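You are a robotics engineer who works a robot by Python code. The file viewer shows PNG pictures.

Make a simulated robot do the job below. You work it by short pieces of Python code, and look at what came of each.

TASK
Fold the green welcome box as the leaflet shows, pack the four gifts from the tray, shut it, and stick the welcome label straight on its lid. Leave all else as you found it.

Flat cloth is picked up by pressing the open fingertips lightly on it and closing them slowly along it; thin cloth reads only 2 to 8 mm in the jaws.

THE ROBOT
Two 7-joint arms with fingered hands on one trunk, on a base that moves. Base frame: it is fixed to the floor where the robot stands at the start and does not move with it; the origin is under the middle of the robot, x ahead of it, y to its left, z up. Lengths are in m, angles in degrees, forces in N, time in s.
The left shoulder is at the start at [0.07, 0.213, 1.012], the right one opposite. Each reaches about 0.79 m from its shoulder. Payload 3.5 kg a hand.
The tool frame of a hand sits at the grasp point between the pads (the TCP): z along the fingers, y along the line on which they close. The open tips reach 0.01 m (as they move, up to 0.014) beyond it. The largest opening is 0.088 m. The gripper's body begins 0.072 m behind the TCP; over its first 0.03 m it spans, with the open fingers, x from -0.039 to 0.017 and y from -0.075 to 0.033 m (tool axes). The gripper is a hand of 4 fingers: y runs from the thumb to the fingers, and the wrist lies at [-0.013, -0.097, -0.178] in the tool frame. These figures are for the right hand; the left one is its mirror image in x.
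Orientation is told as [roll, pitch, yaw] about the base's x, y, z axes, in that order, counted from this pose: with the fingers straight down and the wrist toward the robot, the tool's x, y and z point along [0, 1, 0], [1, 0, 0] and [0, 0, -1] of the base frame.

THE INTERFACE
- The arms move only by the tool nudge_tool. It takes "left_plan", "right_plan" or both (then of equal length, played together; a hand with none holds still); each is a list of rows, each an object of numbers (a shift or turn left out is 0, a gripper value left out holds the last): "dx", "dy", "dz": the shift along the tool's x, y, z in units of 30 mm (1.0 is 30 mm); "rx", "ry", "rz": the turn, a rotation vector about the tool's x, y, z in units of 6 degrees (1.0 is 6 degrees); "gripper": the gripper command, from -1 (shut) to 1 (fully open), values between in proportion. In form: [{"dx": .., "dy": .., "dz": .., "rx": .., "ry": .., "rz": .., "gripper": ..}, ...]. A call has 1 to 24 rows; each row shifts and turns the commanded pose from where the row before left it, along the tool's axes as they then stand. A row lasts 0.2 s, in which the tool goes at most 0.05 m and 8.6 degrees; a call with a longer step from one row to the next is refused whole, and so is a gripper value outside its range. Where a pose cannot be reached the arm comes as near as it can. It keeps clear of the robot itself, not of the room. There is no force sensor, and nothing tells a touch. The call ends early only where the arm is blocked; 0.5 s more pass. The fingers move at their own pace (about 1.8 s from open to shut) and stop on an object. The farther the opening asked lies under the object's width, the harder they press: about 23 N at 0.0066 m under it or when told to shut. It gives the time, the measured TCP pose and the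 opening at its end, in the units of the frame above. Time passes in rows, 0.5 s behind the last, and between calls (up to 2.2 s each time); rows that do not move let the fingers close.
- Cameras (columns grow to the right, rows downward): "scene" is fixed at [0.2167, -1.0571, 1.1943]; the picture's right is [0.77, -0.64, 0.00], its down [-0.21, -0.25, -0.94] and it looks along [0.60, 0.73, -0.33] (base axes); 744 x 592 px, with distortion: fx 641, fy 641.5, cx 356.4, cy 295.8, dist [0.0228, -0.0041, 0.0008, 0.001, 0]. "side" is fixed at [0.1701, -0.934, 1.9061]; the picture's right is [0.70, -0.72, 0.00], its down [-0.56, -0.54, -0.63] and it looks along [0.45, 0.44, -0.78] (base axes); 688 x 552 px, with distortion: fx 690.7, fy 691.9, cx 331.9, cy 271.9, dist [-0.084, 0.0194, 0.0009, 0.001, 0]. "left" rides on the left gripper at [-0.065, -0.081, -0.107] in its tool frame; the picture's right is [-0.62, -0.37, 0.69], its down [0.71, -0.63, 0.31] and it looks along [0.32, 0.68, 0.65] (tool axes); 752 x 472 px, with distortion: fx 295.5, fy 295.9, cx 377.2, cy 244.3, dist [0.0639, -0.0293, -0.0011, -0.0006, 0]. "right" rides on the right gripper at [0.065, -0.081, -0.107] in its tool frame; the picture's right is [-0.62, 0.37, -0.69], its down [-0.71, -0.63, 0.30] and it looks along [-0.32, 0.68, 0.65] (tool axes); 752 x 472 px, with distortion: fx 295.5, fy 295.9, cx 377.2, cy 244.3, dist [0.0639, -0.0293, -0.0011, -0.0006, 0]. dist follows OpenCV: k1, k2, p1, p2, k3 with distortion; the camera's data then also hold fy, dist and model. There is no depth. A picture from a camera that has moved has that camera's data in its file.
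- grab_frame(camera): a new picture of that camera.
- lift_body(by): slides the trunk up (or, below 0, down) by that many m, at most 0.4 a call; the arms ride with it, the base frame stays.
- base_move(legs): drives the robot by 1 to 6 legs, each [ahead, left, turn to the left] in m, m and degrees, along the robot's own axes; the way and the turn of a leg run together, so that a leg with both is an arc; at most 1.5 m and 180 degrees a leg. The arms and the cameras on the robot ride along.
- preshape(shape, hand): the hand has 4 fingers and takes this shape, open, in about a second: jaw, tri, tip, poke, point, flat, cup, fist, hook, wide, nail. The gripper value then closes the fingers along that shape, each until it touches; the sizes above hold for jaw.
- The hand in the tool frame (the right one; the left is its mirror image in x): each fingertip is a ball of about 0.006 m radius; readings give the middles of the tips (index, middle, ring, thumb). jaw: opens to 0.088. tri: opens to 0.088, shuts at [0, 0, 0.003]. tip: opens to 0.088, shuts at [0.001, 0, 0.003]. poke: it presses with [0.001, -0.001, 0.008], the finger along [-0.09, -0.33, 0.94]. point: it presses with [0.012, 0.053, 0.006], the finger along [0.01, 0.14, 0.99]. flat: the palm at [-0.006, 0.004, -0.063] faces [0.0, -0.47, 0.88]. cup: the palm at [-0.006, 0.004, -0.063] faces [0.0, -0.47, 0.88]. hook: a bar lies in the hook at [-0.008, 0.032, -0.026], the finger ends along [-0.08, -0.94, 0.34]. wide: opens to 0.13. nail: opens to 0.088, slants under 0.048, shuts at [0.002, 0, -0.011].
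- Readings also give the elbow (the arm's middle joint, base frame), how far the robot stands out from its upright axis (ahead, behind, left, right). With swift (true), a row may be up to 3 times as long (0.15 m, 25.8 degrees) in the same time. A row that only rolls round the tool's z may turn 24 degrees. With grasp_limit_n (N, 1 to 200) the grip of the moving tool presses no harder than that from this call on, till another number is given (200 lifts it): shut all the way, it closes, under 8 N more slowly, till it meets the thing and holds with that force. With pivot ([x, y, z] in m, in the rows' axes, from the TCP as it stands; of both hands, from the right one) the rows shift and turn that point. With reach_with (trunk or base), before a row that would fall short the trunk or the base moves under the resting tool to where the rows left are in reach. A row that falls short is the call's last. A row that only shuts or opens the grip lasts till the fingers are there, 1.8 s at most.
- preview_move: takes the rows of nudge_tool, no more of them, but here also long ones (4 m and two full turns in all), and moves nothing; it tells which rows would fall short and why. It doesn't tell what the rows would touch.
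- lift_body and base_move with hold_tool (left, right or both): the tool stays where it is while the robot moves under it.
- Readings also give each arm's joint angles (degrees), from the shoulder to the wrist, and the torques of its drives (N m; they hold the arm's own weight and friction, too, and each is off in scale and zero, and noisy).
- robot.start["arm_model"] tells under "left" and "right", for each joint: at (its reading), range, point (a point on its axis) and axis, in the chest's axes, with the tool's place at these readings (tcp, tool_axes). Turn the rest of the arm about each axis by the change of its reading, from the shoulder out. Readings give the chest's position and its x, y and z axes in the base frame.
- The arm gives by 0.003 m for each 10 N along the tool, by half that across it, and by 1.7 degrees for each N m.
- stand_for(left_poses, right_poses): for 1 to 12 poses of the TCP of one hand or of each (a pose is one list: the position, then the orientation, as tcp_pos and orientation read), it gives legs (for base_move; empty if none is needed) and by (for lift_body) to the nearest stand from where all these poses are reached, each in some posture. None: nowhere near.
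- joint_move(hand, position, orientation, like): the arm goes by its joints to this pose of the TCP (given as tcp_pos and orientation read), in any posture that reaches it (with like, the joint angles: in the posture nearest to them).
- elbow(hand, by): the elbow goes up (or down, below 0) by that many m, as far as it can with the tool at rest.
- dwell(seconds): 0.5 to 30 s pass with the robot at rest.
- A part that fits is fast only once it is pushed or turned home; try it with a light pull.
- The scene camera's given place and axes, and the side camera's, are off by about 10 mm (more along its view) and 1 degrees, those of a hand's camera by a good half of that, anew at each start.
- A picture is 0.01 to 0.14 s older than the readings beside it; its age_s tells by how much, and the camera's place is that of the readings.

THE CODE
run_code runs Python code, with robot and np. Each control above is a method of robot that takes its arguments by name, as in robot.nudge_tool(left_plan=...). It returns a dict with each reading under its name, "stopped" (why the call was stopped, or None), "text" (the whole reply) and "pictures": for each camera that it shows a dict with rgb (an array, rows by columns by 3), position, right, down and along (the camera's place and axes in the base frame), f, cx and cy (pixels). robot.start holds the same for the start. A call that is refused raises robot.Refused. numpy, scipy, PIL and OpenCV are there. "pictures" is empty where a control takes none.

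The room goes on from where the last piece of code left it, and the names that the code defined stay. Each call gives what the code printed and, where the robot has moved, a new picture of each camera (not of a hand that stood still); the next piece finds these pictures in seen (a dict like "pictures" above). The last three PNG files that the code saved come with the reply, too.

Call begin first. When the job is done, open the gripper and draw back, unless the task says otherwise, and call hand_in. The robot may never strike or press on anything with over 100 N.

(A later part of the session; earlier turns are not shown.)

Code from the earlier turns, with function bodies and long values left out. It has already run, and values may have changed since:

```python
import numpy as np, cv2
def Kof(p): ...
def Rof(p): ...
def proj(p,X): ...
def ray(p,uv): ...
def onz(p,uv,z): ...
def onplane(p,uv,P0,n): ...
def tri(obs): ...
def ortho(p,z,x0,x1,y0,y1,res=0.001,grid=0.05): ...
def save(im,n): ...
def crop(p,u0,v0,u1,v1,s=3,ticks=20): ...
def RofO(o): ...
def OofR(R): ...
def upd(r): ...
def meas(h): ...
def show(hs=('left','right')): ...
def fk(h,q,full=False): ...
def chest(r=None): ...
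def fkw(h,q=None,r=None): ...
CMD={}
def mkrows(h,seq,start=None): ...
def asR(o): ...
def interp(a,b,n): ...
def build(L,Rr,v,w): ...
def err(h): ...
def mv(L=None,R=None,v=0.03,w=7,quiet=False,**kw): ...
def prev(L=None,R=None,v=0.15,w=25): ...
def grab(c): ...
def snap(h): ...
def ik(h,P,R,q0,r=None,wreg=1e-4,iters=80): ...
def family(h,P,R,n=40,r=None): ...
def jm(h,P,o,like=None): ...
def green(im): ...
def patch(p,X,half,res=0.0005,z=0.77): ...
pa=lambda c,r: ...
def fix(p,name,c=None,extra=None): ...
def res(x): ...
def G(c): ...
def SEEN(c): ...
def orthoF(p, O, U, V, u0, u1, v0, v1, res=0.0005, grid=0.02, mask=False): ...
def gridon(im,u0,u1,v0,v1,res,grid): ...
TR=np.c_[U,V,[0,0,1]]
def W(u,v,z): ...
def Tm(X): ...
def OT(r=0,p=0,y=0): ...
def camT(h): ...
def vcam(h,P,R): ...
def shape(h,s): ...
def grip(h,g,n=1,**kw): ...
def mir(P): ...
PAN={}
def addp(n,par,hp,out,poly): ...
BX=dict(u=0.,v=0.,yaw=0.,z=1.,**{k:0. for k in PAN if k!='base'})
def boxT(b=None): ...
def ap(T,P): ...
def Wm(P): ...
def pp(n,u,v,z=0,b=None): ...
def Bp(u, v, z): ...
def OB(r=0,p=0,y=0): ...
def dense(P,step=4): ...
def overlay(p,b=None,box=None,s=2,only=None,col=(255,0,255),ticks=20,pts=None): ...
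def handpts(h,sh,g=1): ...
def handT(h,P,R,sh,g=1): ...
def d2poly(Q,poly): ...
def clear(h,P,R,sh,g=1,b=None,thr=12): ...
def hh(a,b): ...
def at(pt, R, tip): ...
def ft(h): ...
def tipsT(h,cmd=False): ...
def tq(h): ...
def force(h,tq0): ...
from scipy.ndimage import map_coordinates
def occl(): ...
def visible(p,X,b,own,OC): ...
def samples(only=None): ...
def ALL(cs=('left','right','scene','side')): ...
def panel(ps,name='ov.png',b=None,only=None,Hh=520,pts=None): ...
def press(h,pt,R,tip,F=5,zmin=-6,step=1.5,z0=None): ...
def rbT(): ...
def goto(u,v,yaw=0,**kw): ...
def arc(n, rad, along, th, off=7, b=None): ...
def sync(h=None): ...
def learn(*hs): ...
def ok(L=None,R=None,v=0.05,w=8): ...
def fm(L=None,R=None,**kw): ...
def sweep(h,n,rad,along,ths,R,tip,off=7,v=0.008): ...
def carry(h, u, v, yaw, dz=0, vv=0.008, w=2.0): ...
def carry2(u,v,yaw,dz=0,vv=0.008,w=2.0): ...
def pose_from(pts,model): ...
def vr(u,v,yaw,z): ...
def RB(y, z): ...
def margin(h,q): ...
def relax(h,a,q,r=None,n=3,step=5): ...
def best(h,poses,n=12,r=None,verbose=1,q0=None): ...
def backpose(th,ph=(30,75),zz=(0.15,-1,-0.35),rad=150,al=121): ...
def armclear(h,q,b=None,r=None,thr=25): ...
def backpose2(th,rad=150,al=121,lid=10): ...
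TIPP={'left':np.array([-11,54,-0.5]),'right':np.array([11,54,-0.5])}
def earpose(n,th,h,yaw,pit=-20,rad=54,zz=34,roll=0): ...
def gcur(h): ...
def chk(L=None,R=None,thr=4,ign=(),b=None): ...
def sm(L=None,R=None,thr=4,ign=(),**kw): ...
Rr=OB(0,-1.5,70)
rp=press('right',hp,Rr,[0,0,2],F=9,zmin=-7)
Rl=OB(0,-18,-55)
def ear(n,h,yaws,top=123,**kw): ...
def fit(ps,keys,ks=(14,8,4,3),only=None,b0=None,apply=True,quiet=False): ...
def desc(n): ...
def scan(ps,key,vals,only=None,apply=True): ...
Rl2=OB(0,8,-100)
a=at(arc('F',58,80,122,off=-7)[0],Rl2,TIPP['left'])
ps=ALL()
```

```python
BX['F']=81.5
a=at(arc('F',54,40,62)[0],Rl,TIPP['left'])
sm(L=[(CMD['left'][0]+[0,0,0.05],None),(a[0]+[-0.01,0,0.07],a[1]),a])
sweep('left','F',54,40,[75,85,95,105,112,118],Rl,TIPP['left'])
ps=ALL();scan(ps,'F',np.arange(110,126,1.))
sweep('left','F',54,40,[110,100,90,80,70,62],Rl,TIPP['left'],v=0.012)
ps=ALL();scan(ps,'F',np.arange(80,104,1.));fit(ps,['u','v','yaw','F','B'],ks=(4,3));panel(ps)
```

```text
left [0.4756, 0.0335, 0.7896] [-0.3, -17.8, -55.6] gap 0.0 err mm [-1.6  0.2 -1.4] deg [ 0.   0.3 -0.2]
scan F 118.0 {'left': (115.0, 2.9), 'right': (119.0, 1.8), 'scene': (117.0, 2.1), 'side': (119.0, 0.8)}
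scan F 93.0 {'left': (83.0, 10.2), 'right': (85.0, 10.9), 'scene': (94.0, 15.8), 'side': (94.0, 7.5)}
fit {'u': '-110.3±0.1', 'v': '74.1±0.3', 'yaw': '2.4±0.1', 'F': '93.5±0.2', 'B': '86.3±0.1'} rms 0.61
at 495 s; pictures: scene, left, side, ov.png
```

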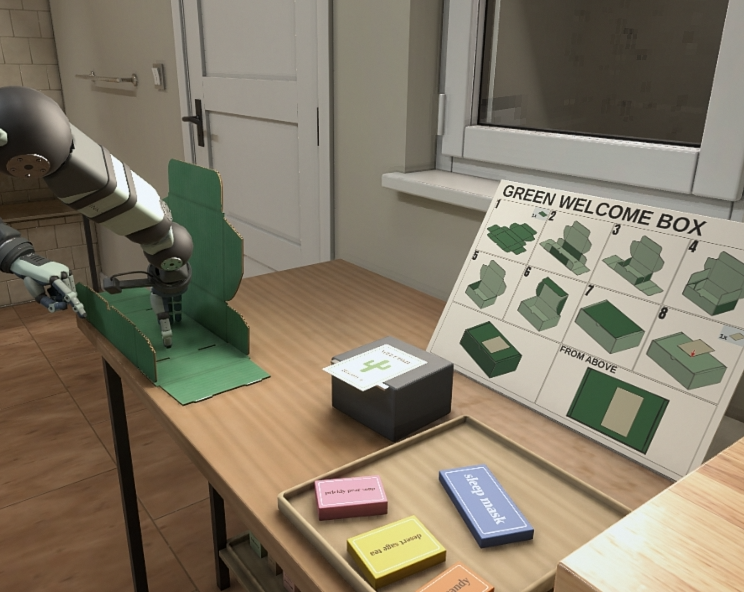

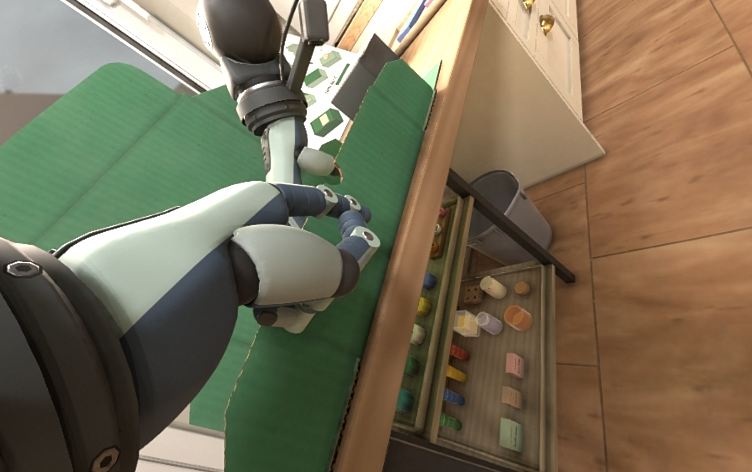

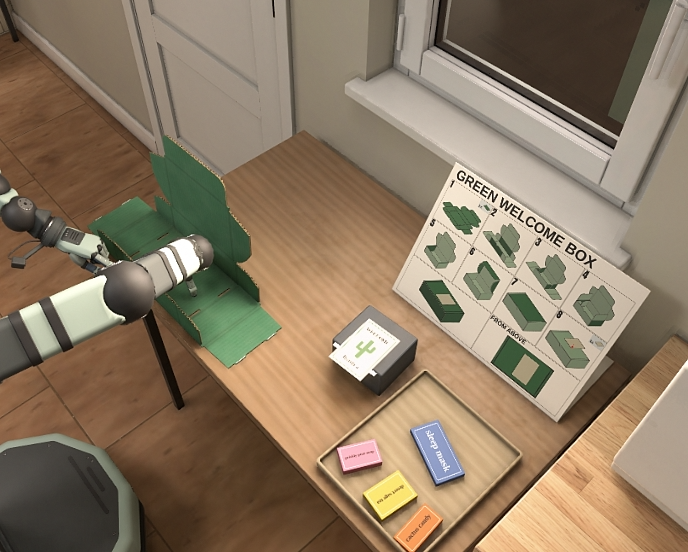

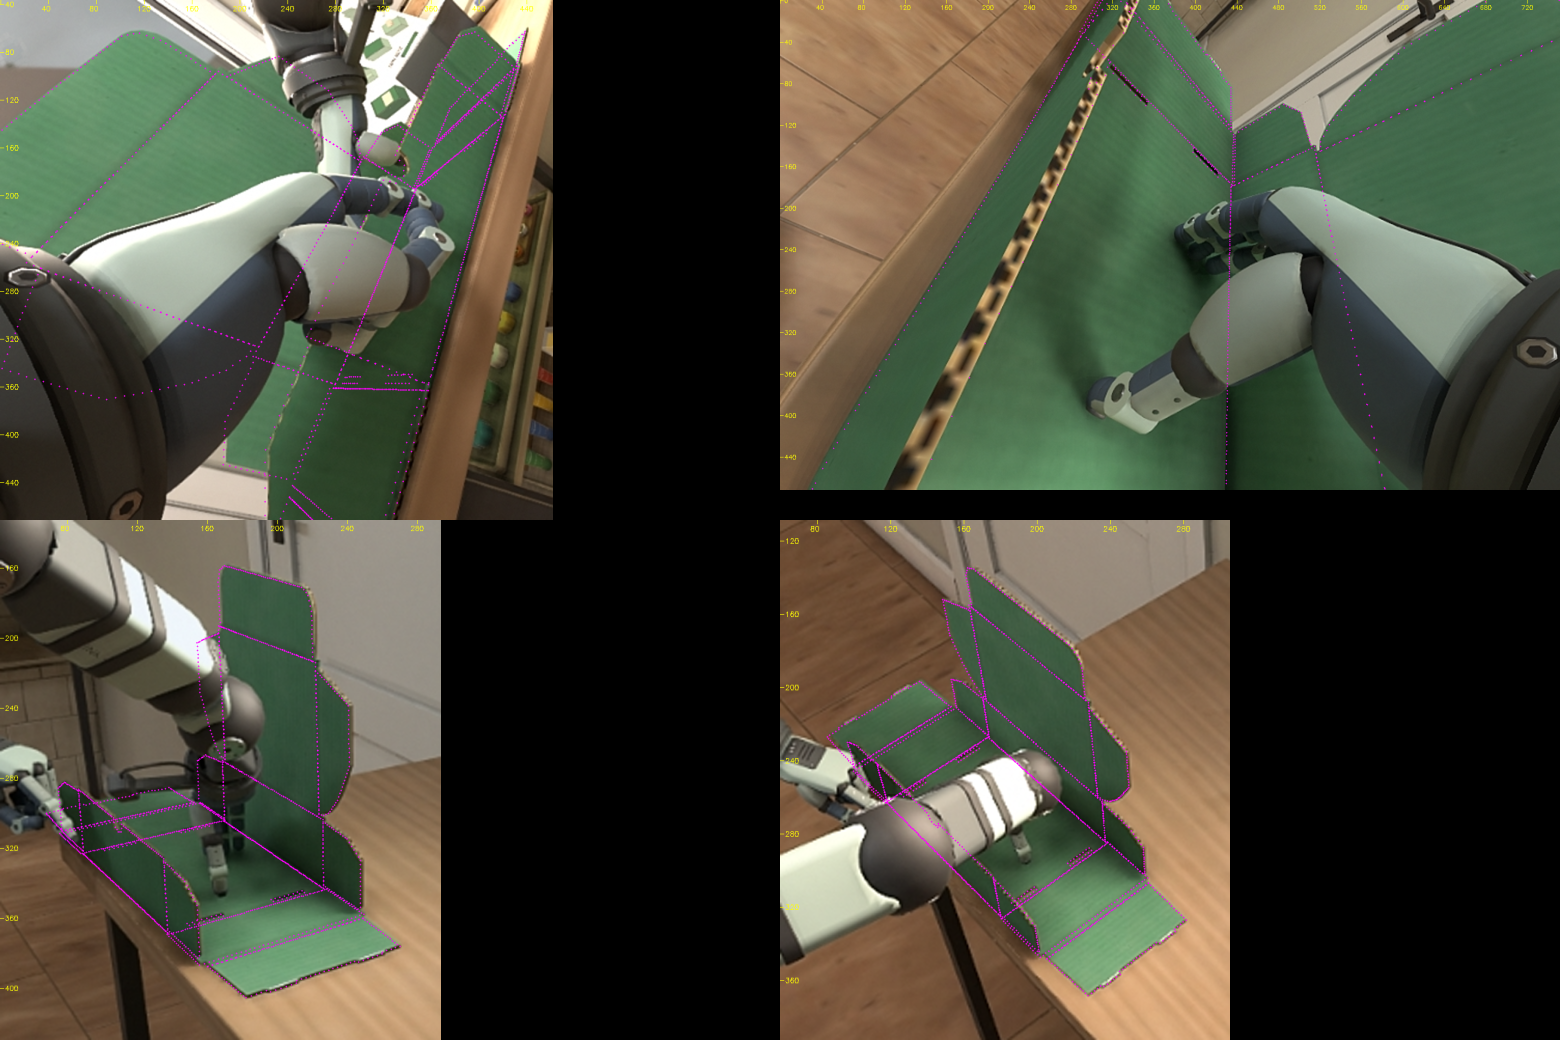

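```python
def ear(n,h,yaws,top=120,**kw):
    k={'left':'L','right':'R'}[h];f=lambda th:earpose(n,th,h,np.interp(th,[0,122],yaws),**kw)[0]
    ths=[-5,5,20,35,50,65,80,95,108,114,top]
    if not ok(**{k:[f(t) for t in ths]}): raise RuntimeError('reach')
    mv(**{k:[f(t) for t in ths]},v=0.01,quiet=True)
    BX[n]=top-3;ps=ALL();scan(ps,n,np.arange(top-20,top+10,2.));panel(ps,'a.png')
    mv(**{k:[f(t) for t in(110,100,85,72,62)]},v=0.012,quiet=True)
    ps=ALL();scan(ps,n,np.arange(66,110,2.));fit(ps,['u','v','yaw',n,n[1]],ks=(4,3));panel(ps)
a=earpose('eFL',-22,'left',-65,zz=26)[0]
sm(L=[(CMD['left'][0]-TR@[0.016,0,0],None),(a[0]-TR@[0.012,0,0],a[1]),a])
ps=ALL();scan(ps,'F',np.arange(86,98,1.));BX['F']=min(BX['F'],92)
ear('eFL','left',(-65,-70),zz=26)
```

```text
left [0.4943, 0.1542, 0.7725] [0.2, -20.2, -65.9] gap 0.0 err mm [ 0.8 -0.3  0. ] deg [-0.1 -0.3  0.1]
scan F 92.0 {'left': (88.0, 4.6), 'right': (93.0, 2.4), 'scene': (95.0, 2.1), 'side': (97.0, 0.7)}
scan eFL 122.0 {'left': (124.0, 4.5), 'right': (120.0, 2.9), 'scene': (108.0, 0.4), 'side': (122.0, 1.7)}
scan eFL 92.0 {'left': (100.0, 2.6), 'right': (90.0, 2.9), 'scene': (92.0, 0.3), 'side': (88.0, 1.0)}
fit {'u': '-110.1±0.1', 'v': '73.4±0.2', 'yaw': '2.2±0.0', 'eFL': '90.6±1.4', 'F': '91.1±0.2'} rms 0.74
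at 512 s; pictures: scene, left, side, a.png, ov.png
```

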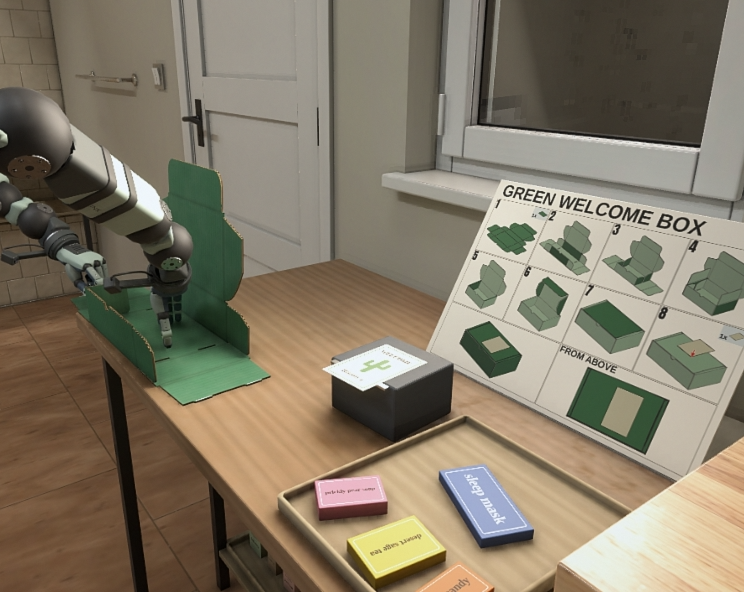

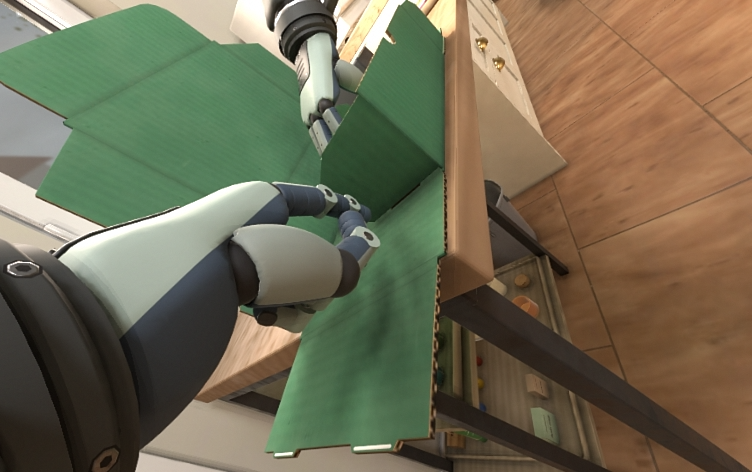

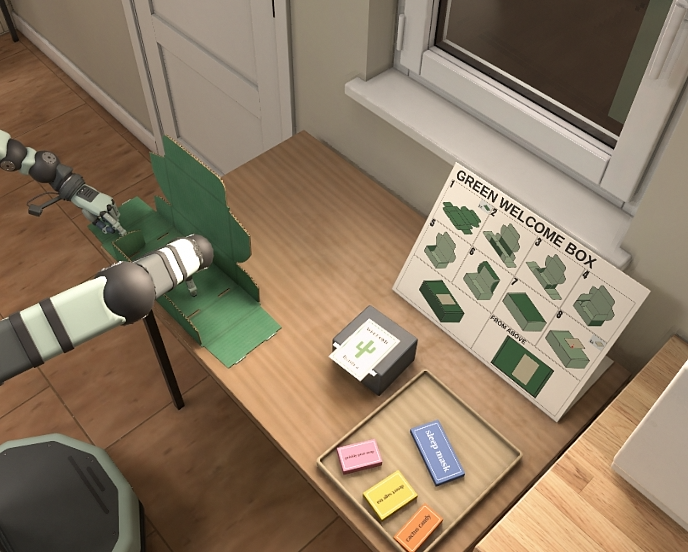

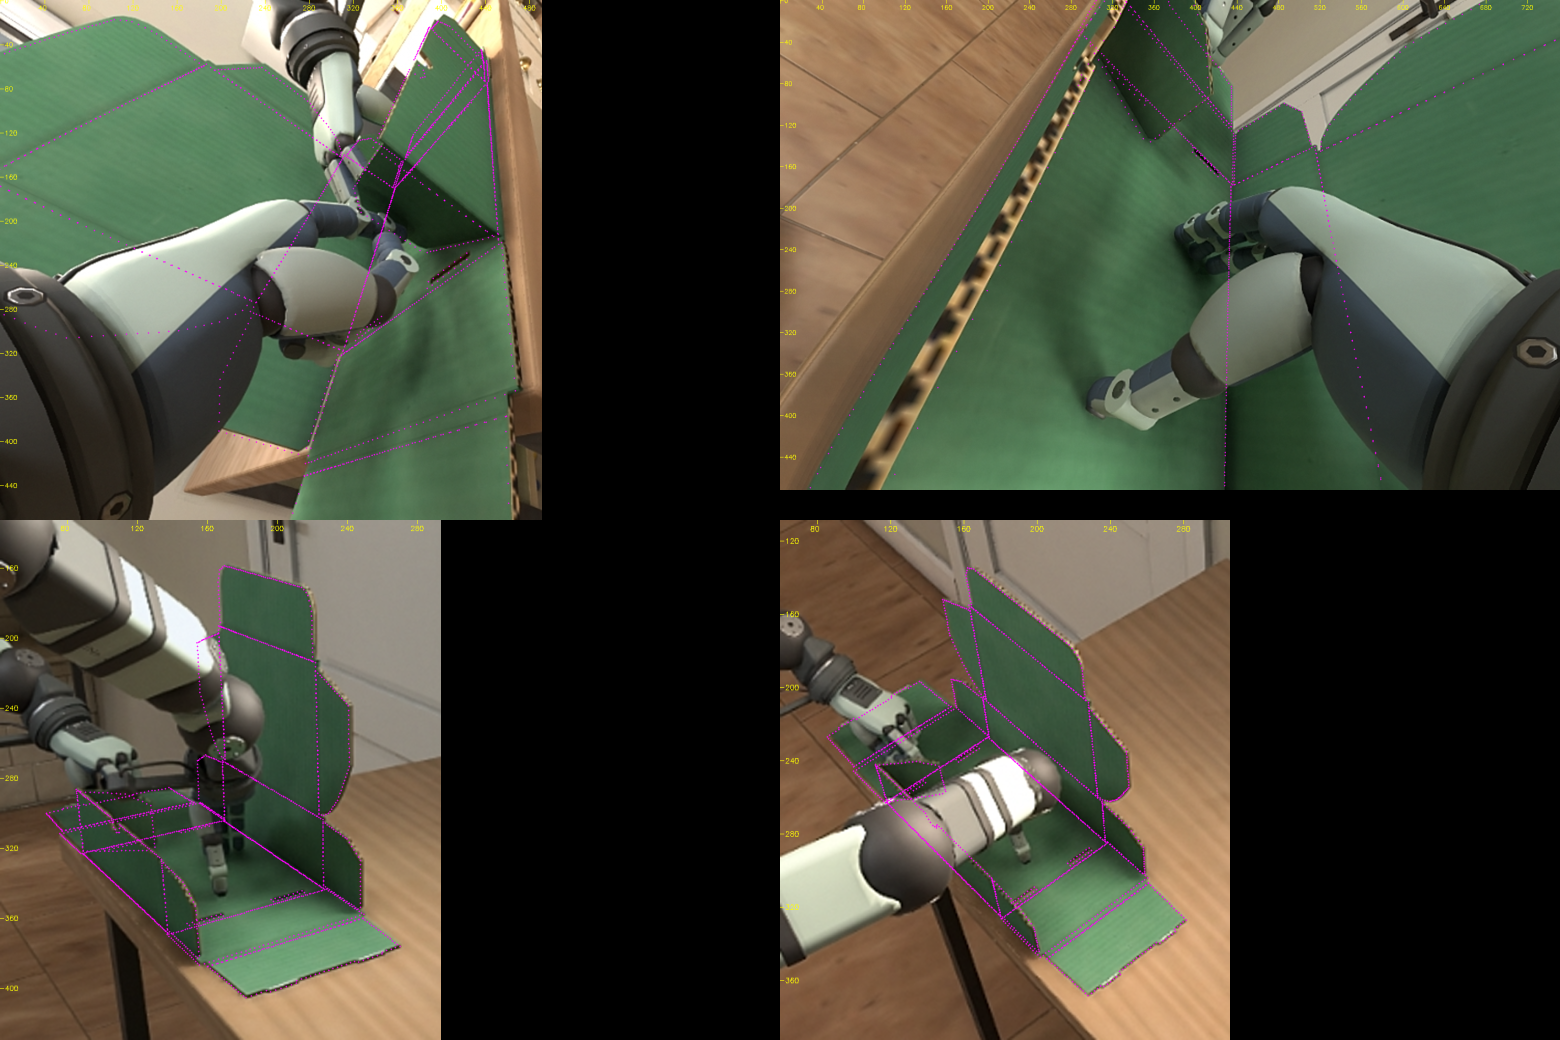

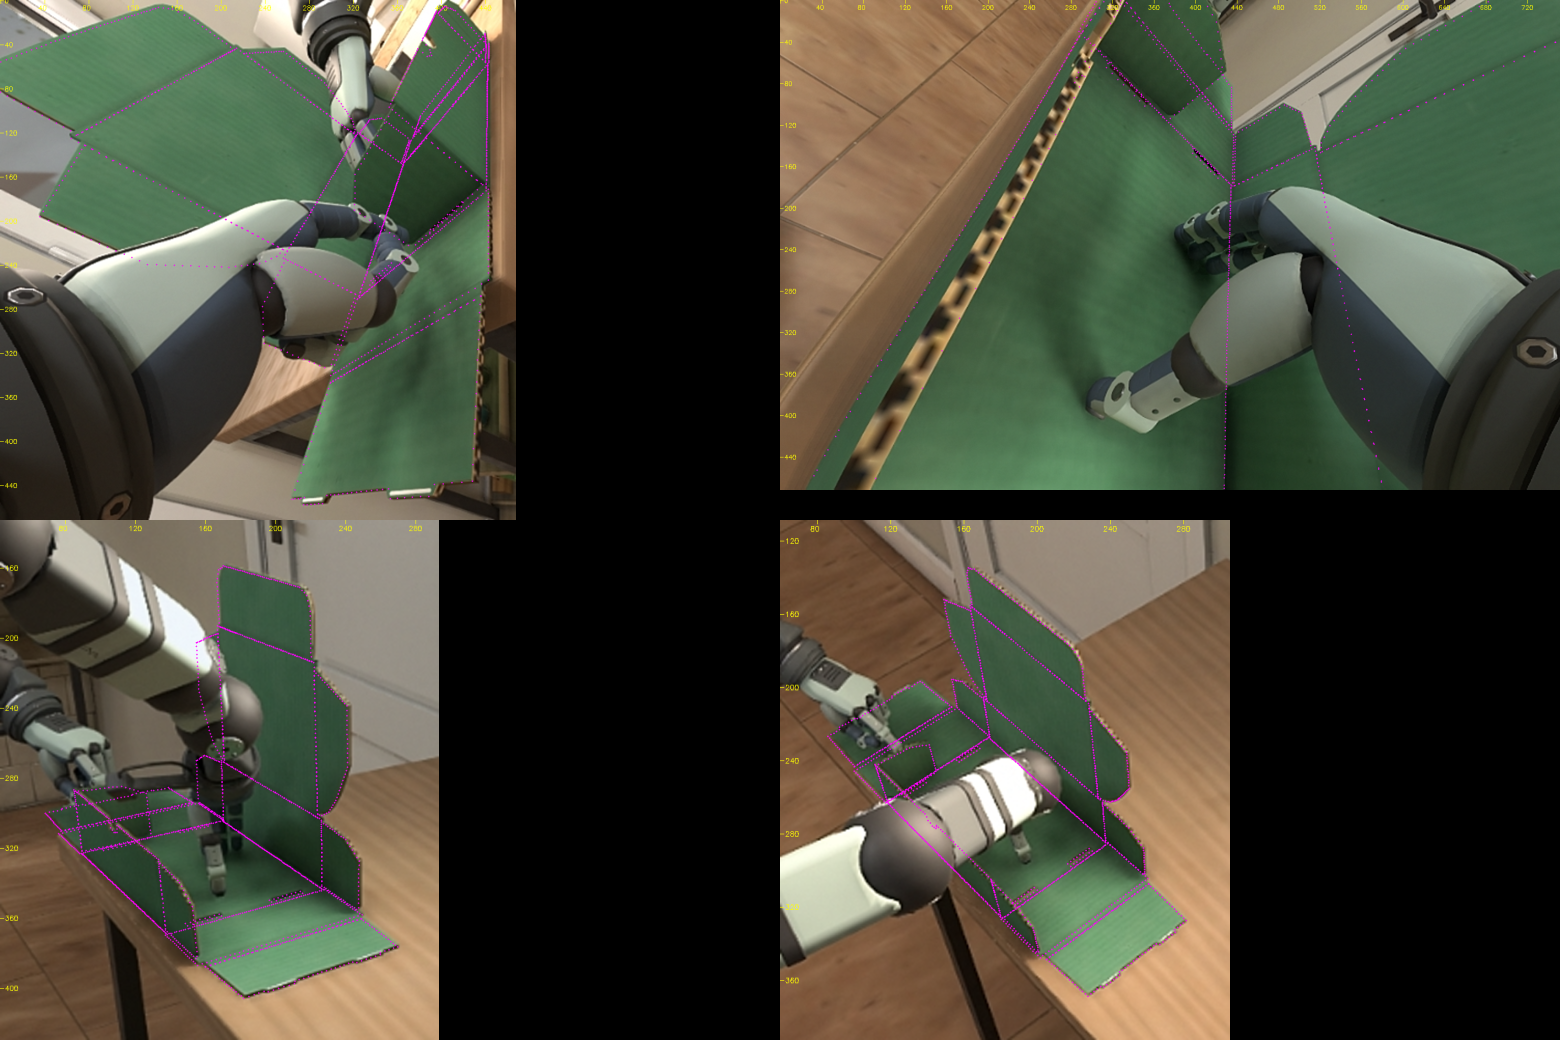

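```python
sm(L=[(CMD['left'][0]+TR@[0,0.04,0.0],None),(CMD['left'][0]+TR@[0.02,0.09,0.05],None)])
mv(R=at(rp+[0,0,25],Rr,[0,0,2]),v=0.01,quiet=True);sm(R=at(Bp(-40,-40,105),OB(0,-1.5,75),[0,0,2]))
print(clear('right',CMD['right'][0]+TR@[0.1,0,0],CMD['right'][1],'jaw',1,thr=15))
sm(R=at(Bp(-130,-90,125),OB(0,-1.5,65),[0,0,2]),L=at(Bp(-90,300,110),OB(0,-20,-75),TIPP['left']))
goto(-575,74)
Rr=OB(0,-1.5,70);hp=Bp(0,-20,7)
sm(R=at(hp+[0,0,95],Rr,[0,0,2]),L=at(Bp(60,240,60),OB(0,-20,-88),TIPP['left']));sm(R=at(hp+[0,0,22],Rr,[0,0,2]),L=at(Bp(92,215,36),OB(0,-20,-88),TIPP['left']))
rp=press('right',hp,Rr,[0,0,2],F=7,zmin=-6)
ps=ALL();fit(ps,['u','v','yaw','B','lid'],ks=(8,4,3))
sm(L=earpose('eBL',-16,'left',-88,zz=32)[0],v=0.015);show()
ear('eBL','left',(-88,-78),zz=32)
```

```text
left [0.5927, 0.2282, 0.8187] [0.0, -20.1, -68.6] gap 0.0 err mm [ 1.7  1.6 -0.6] deg [-0.1 -0.  -0.1]
right [0.5603, -0.0982, 0.8721] [-0.2, -1.4, 73.7] gap 0.0855 err mm [-0.2 -0.6  2.3] deg [-0.2 -0.2 -0.2]
{'lid': (-12.7, 'palm'), 'tuck': (-8.6, 'flange'), 'WR': (-3.1, 'flange')}
left [0.5187, 0.2939, 0.8521] [-0.2, -20.2, -76.1] gap 0.0 err mm [ 3.2 -1.2 -1.8] deg [-0.2  0.1 -0.1]
right [0.4723, -0.1462, 0.8905] [0.2, -1.5, 64.0] gap 0.0855 err mm [ 2.7 -0.3  0.7] deg [0.1 0.2 0.1]
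base [-581.154    73.258    -0.1166] None
left [0.6741, 0.2315, 0.802] [-0.1, -20.0, -89.2] gap 0.0 err mm [-1.9  0.2 -1.9] deg [-0.   0.1 -0.2]
right [0.6003, -0.0793, 0.865] [0.3, -1.7, 69.0] gap 0.0855 err mm [-0.6 -1.  -1.8] deg [0.3 0.2 0.1]
left [0.7067, 0.2031, 0.7794] [-0.2, -19.9, -89.2] gap 0.0 err mm [-0.8 -2.6 -0.5] deg [ 0.1  0.2 -0.2]
right [0.6002, -0.0784, 0.7934] [-0.1, -1.6, 68.9] gap 0.0855 err mm [-0.7 -0.1 -0.4] deg [ 0.1 -0.1 -0. ]
right pressed dz -4.0 F [-1.6 -1.6  8.6]
fit {'u': '-110.3±0.1', 'v': '72.9±0.2', 'yaw': '2.5±0.0', 'B': '88.9±0.3', 'lid': '-2.5±0.4'} rms 0.78
left [0.7088, 0.1524, 0.777] [-0.2, -20.2, -88.7] gap 0.0 err mm [-1.1 -0.8  0.6] deg [-0.2  0.2 -0. ]
left [0.7088, 0.1524, 0.777] [-0.2, -20.2, -88.7] gap 0.0 point q [79.4, 35.5, 49.5, 46.1, -14.2, -63.9, -105.2] elb [0.471, 0.3126, 1.0711]
right [0.6021, -0.0779, 0.7709] [-0.3, -1.9, 69.1] gap 0.0849 jaw q [100.7, 19.2, 38.2, 96.9, 2.2, -2.0, -85.2] elb [0.4691, -0.344, 1.1637]
t 532.4 stopped None base [0.1309, -0.0314, -3.4] chest [0.1359, -0.0304, 1.136]
scan eBL 122.0 {'left': (100.0, 1.7), 'right': (122.0, 10.8), 'scene': (122.0, 2.0), 'side': (120.0, 0.8)}
scan eBL 90.0 {'left': (96.0, 4.7), 'right': (90.0, 6.5), 'scene': (96.0, 0.5), 'side': (88.0, 1.3)}
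fit {'u': '-110.0±0.1', 'v': '72.9±0.2', 'yaw': '2.4±0.0', 'eBL': '87.9±0.9', 'B': '87.8±0.1'} rms 0.77
at 543 s; pictures: scene, right, left, side, a.png, ov.png
```

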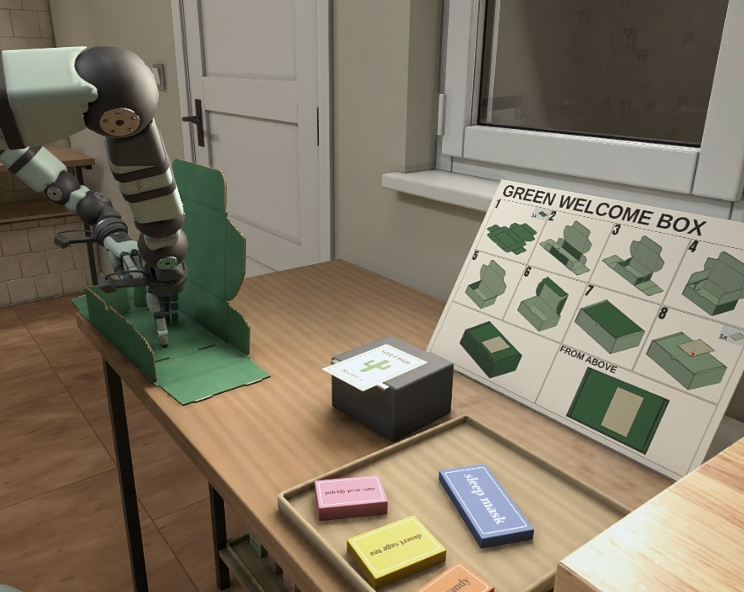

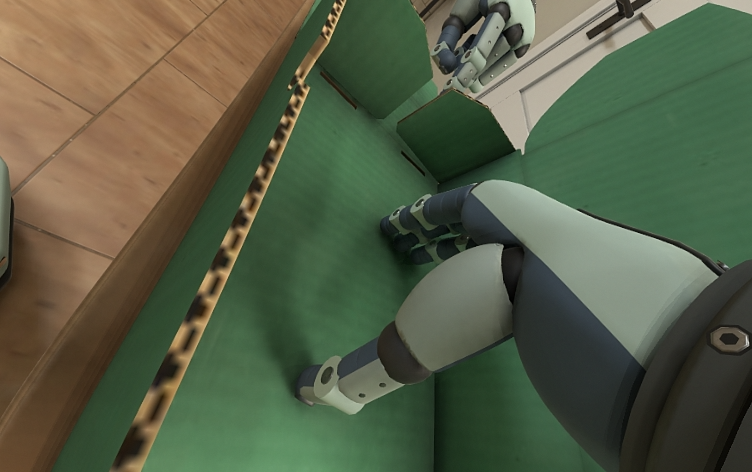

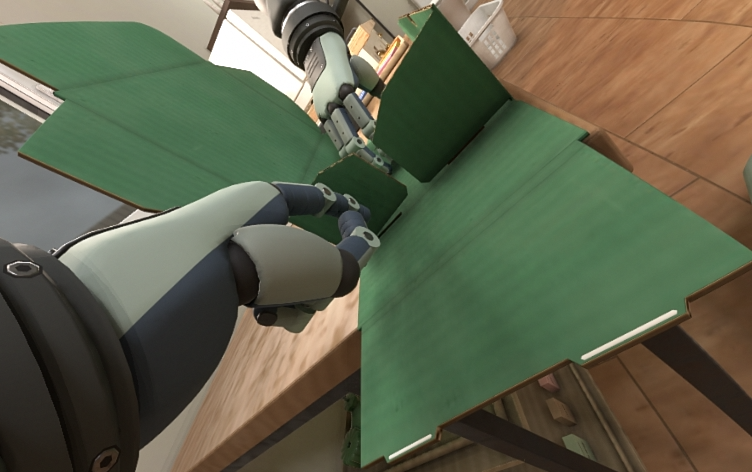

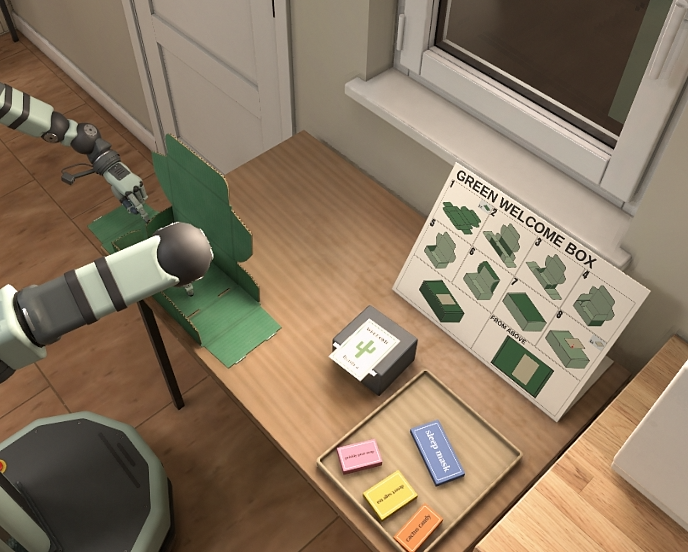

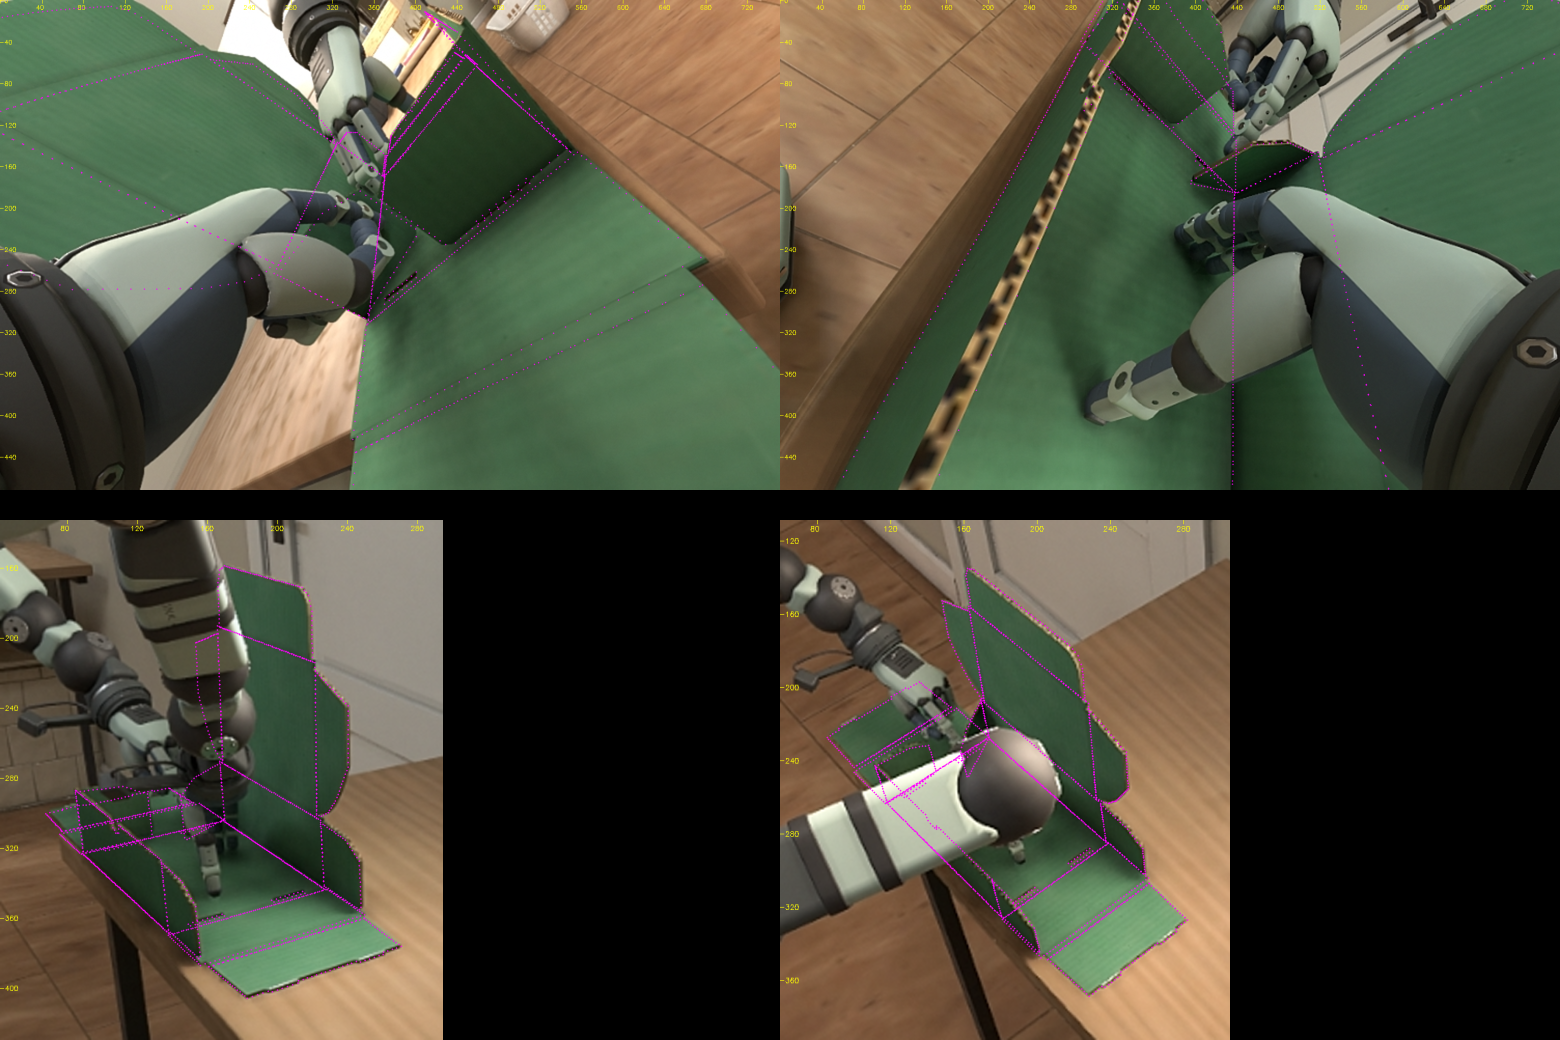

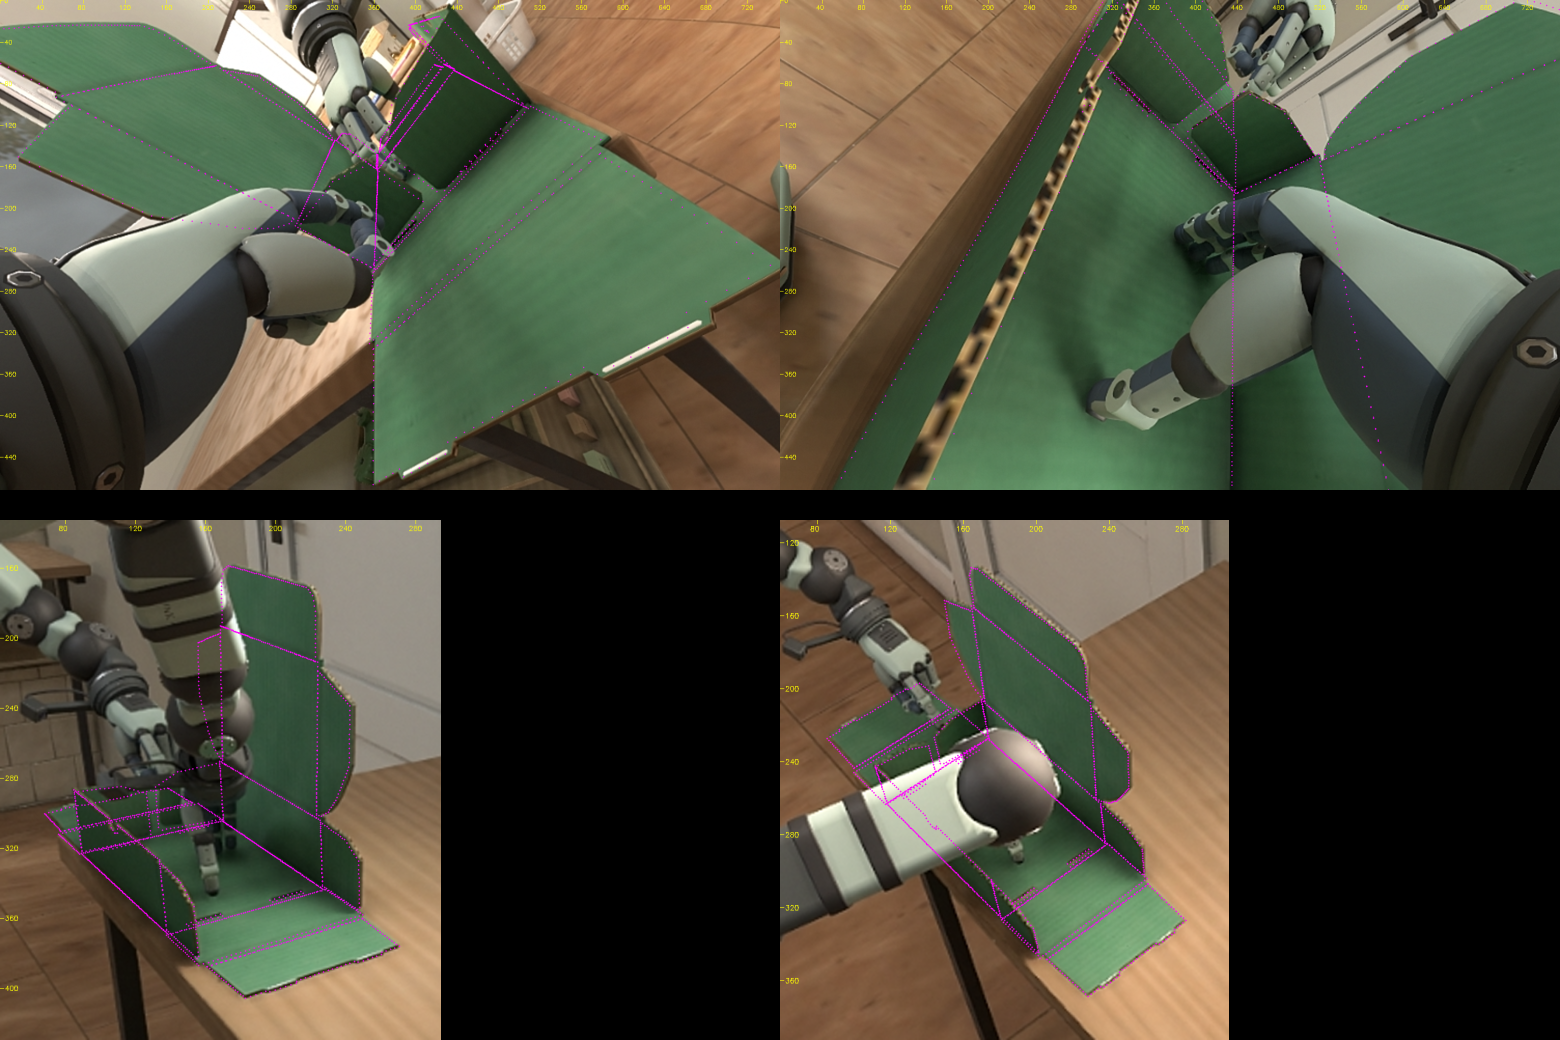

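```python
sm(L=[(CMD['left'][0]+TR@[-0.01,0.04,0.0],None),at(Bp(-20,230,130),OB(0,-5,-70),TIPP['left'])])
mv(R=at(rp+[0,0,25],Rr,[0,0,2]),v=0.01,quiet=True);sm(R=[at(Bp(-15,-30,100),Rr,[0,0,2]),at(Bp(-90,-220,120),OB(0,-10,65),[0,0,2])])
shape('left','jaw');shape('right','point');grip('left',1)
Rl=OB(0,-1.5,-70);hp=Bp(0,15,7)
sm(L=at(hp+[0,0,95],Rl,[0,0,2]),R=at(Bp(-115,-175,80),OB(0,-20,65),TIPP['right']));sm(L=at(hp+[0,0,22],Rl,[0,0,2]))
lp=press('left',hp,Rl,[0,0,2],F=7,zmin=-6)
ps=ALL();fit(ps,['u','v','yaw','F','B','lid','eFL','eBL'],ks=(8,4,3))
a=earpose('eFR',-22,'right',65,zz=26)[0];sm(R=[(a[0]-TR@[0.012,0,0],a[1]),a],v=0.015);show()
ear('eFR','right',(65,70),top=118,zz=26)
```

```text
left [0.5782, 0.2238, 0.8874] [0.0, -5.0, -70.6] gap 0.0806 err mm [ 0.7 -2.  -0.2] deg [0.  0.  0.2]
right [0.5092, -0.2774, 0.8849] [0.2, -9.7, 64.1] gap 0.0857 err mm [1.2 0.4 0.1] deg [-0.2  0.3 -0. ]
left [0.6026, -0.0452, 0.8665] [-0.1, -1.5, -70.6] gap 0.0881 err mm [ 1.  -1.4 -0.3] deg [-0.   0.1  0.2]
right [0.4716, -0.2841, 0.8211] [-0.1, -20.1, 64.3] gap 0.0 err mm [-0.  -1.7 -2.8] deg [ 0.  -0.1  0.1]
left [0.6037, -0.0456, 0.794] [-0.1, -1.5, -70.6] gap 0.0881 err mm [ 2.1 -1.8  0.2] deg [-0.   0.1  0.2]
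left pressed dz -5.5 F [ 0.2 -0.1  5.3]
fit {'u': '-108.8±0.2', 'v': '75.0±0.2', 'yaw': '2.2±0.1', 'F': '88.0±0.2', 'B': '84.9±0.4', 'lid': '1.1±0.5', 'eFL': '90.2±2.2', 'eBL': '86.8±1.6'} rms 0.56
right [0.4862, -0.2624, 0.7692] [0.0, -20.1, 63.7] gap 0.0 err mm [ 0.8  2.8 -0.7] deg [ 0.1 -0.  -0.3]
left [0.6023, -0.0432, 0.7711] [0.2, -1.9, -70.7] gap 0.0814 jaw q [100.0, 19.0, 38.8, 98.7, 3.0, 3.6, -81.0] elb [0.5049, 0.2398, 1.1639]
right [0.4862, -0.2624, 0.7692] [0.0, -20.1, 63.7] gap 0.0 point q [102.4, 67.1, 19.2, 113.5, -15.9, -16.9, -121.9] elb [0.301, -0.5225, 1.1379]
t 566.6 stopped None base [0.1309, -0.0314, -3.4] chest [0.1354, -0.0324, 1.1403]
scan eFR 126.0 {'left': (126.0, 6.7), 'right': (116.0, 2.1), 'scene': (114.0, 0.1), 'side': (116.0, 1.5)}
scan eFR 82.0 {'left': (84.0, 3.8), 'right': (78.0, 3.3), 'scene': (66.0, 0.0), 'side': (84.0, 5.4)}
fit {'u': '-108.3±0.1', 'v': '74.7±0.1', 'yaw': '2.1±0.0', 'eFR': '81.5±0.6', 'F': '87.0±0.2'} rms 0.56
at 577 s; pictures: scene, right, left, side, a.png, ov.png
```

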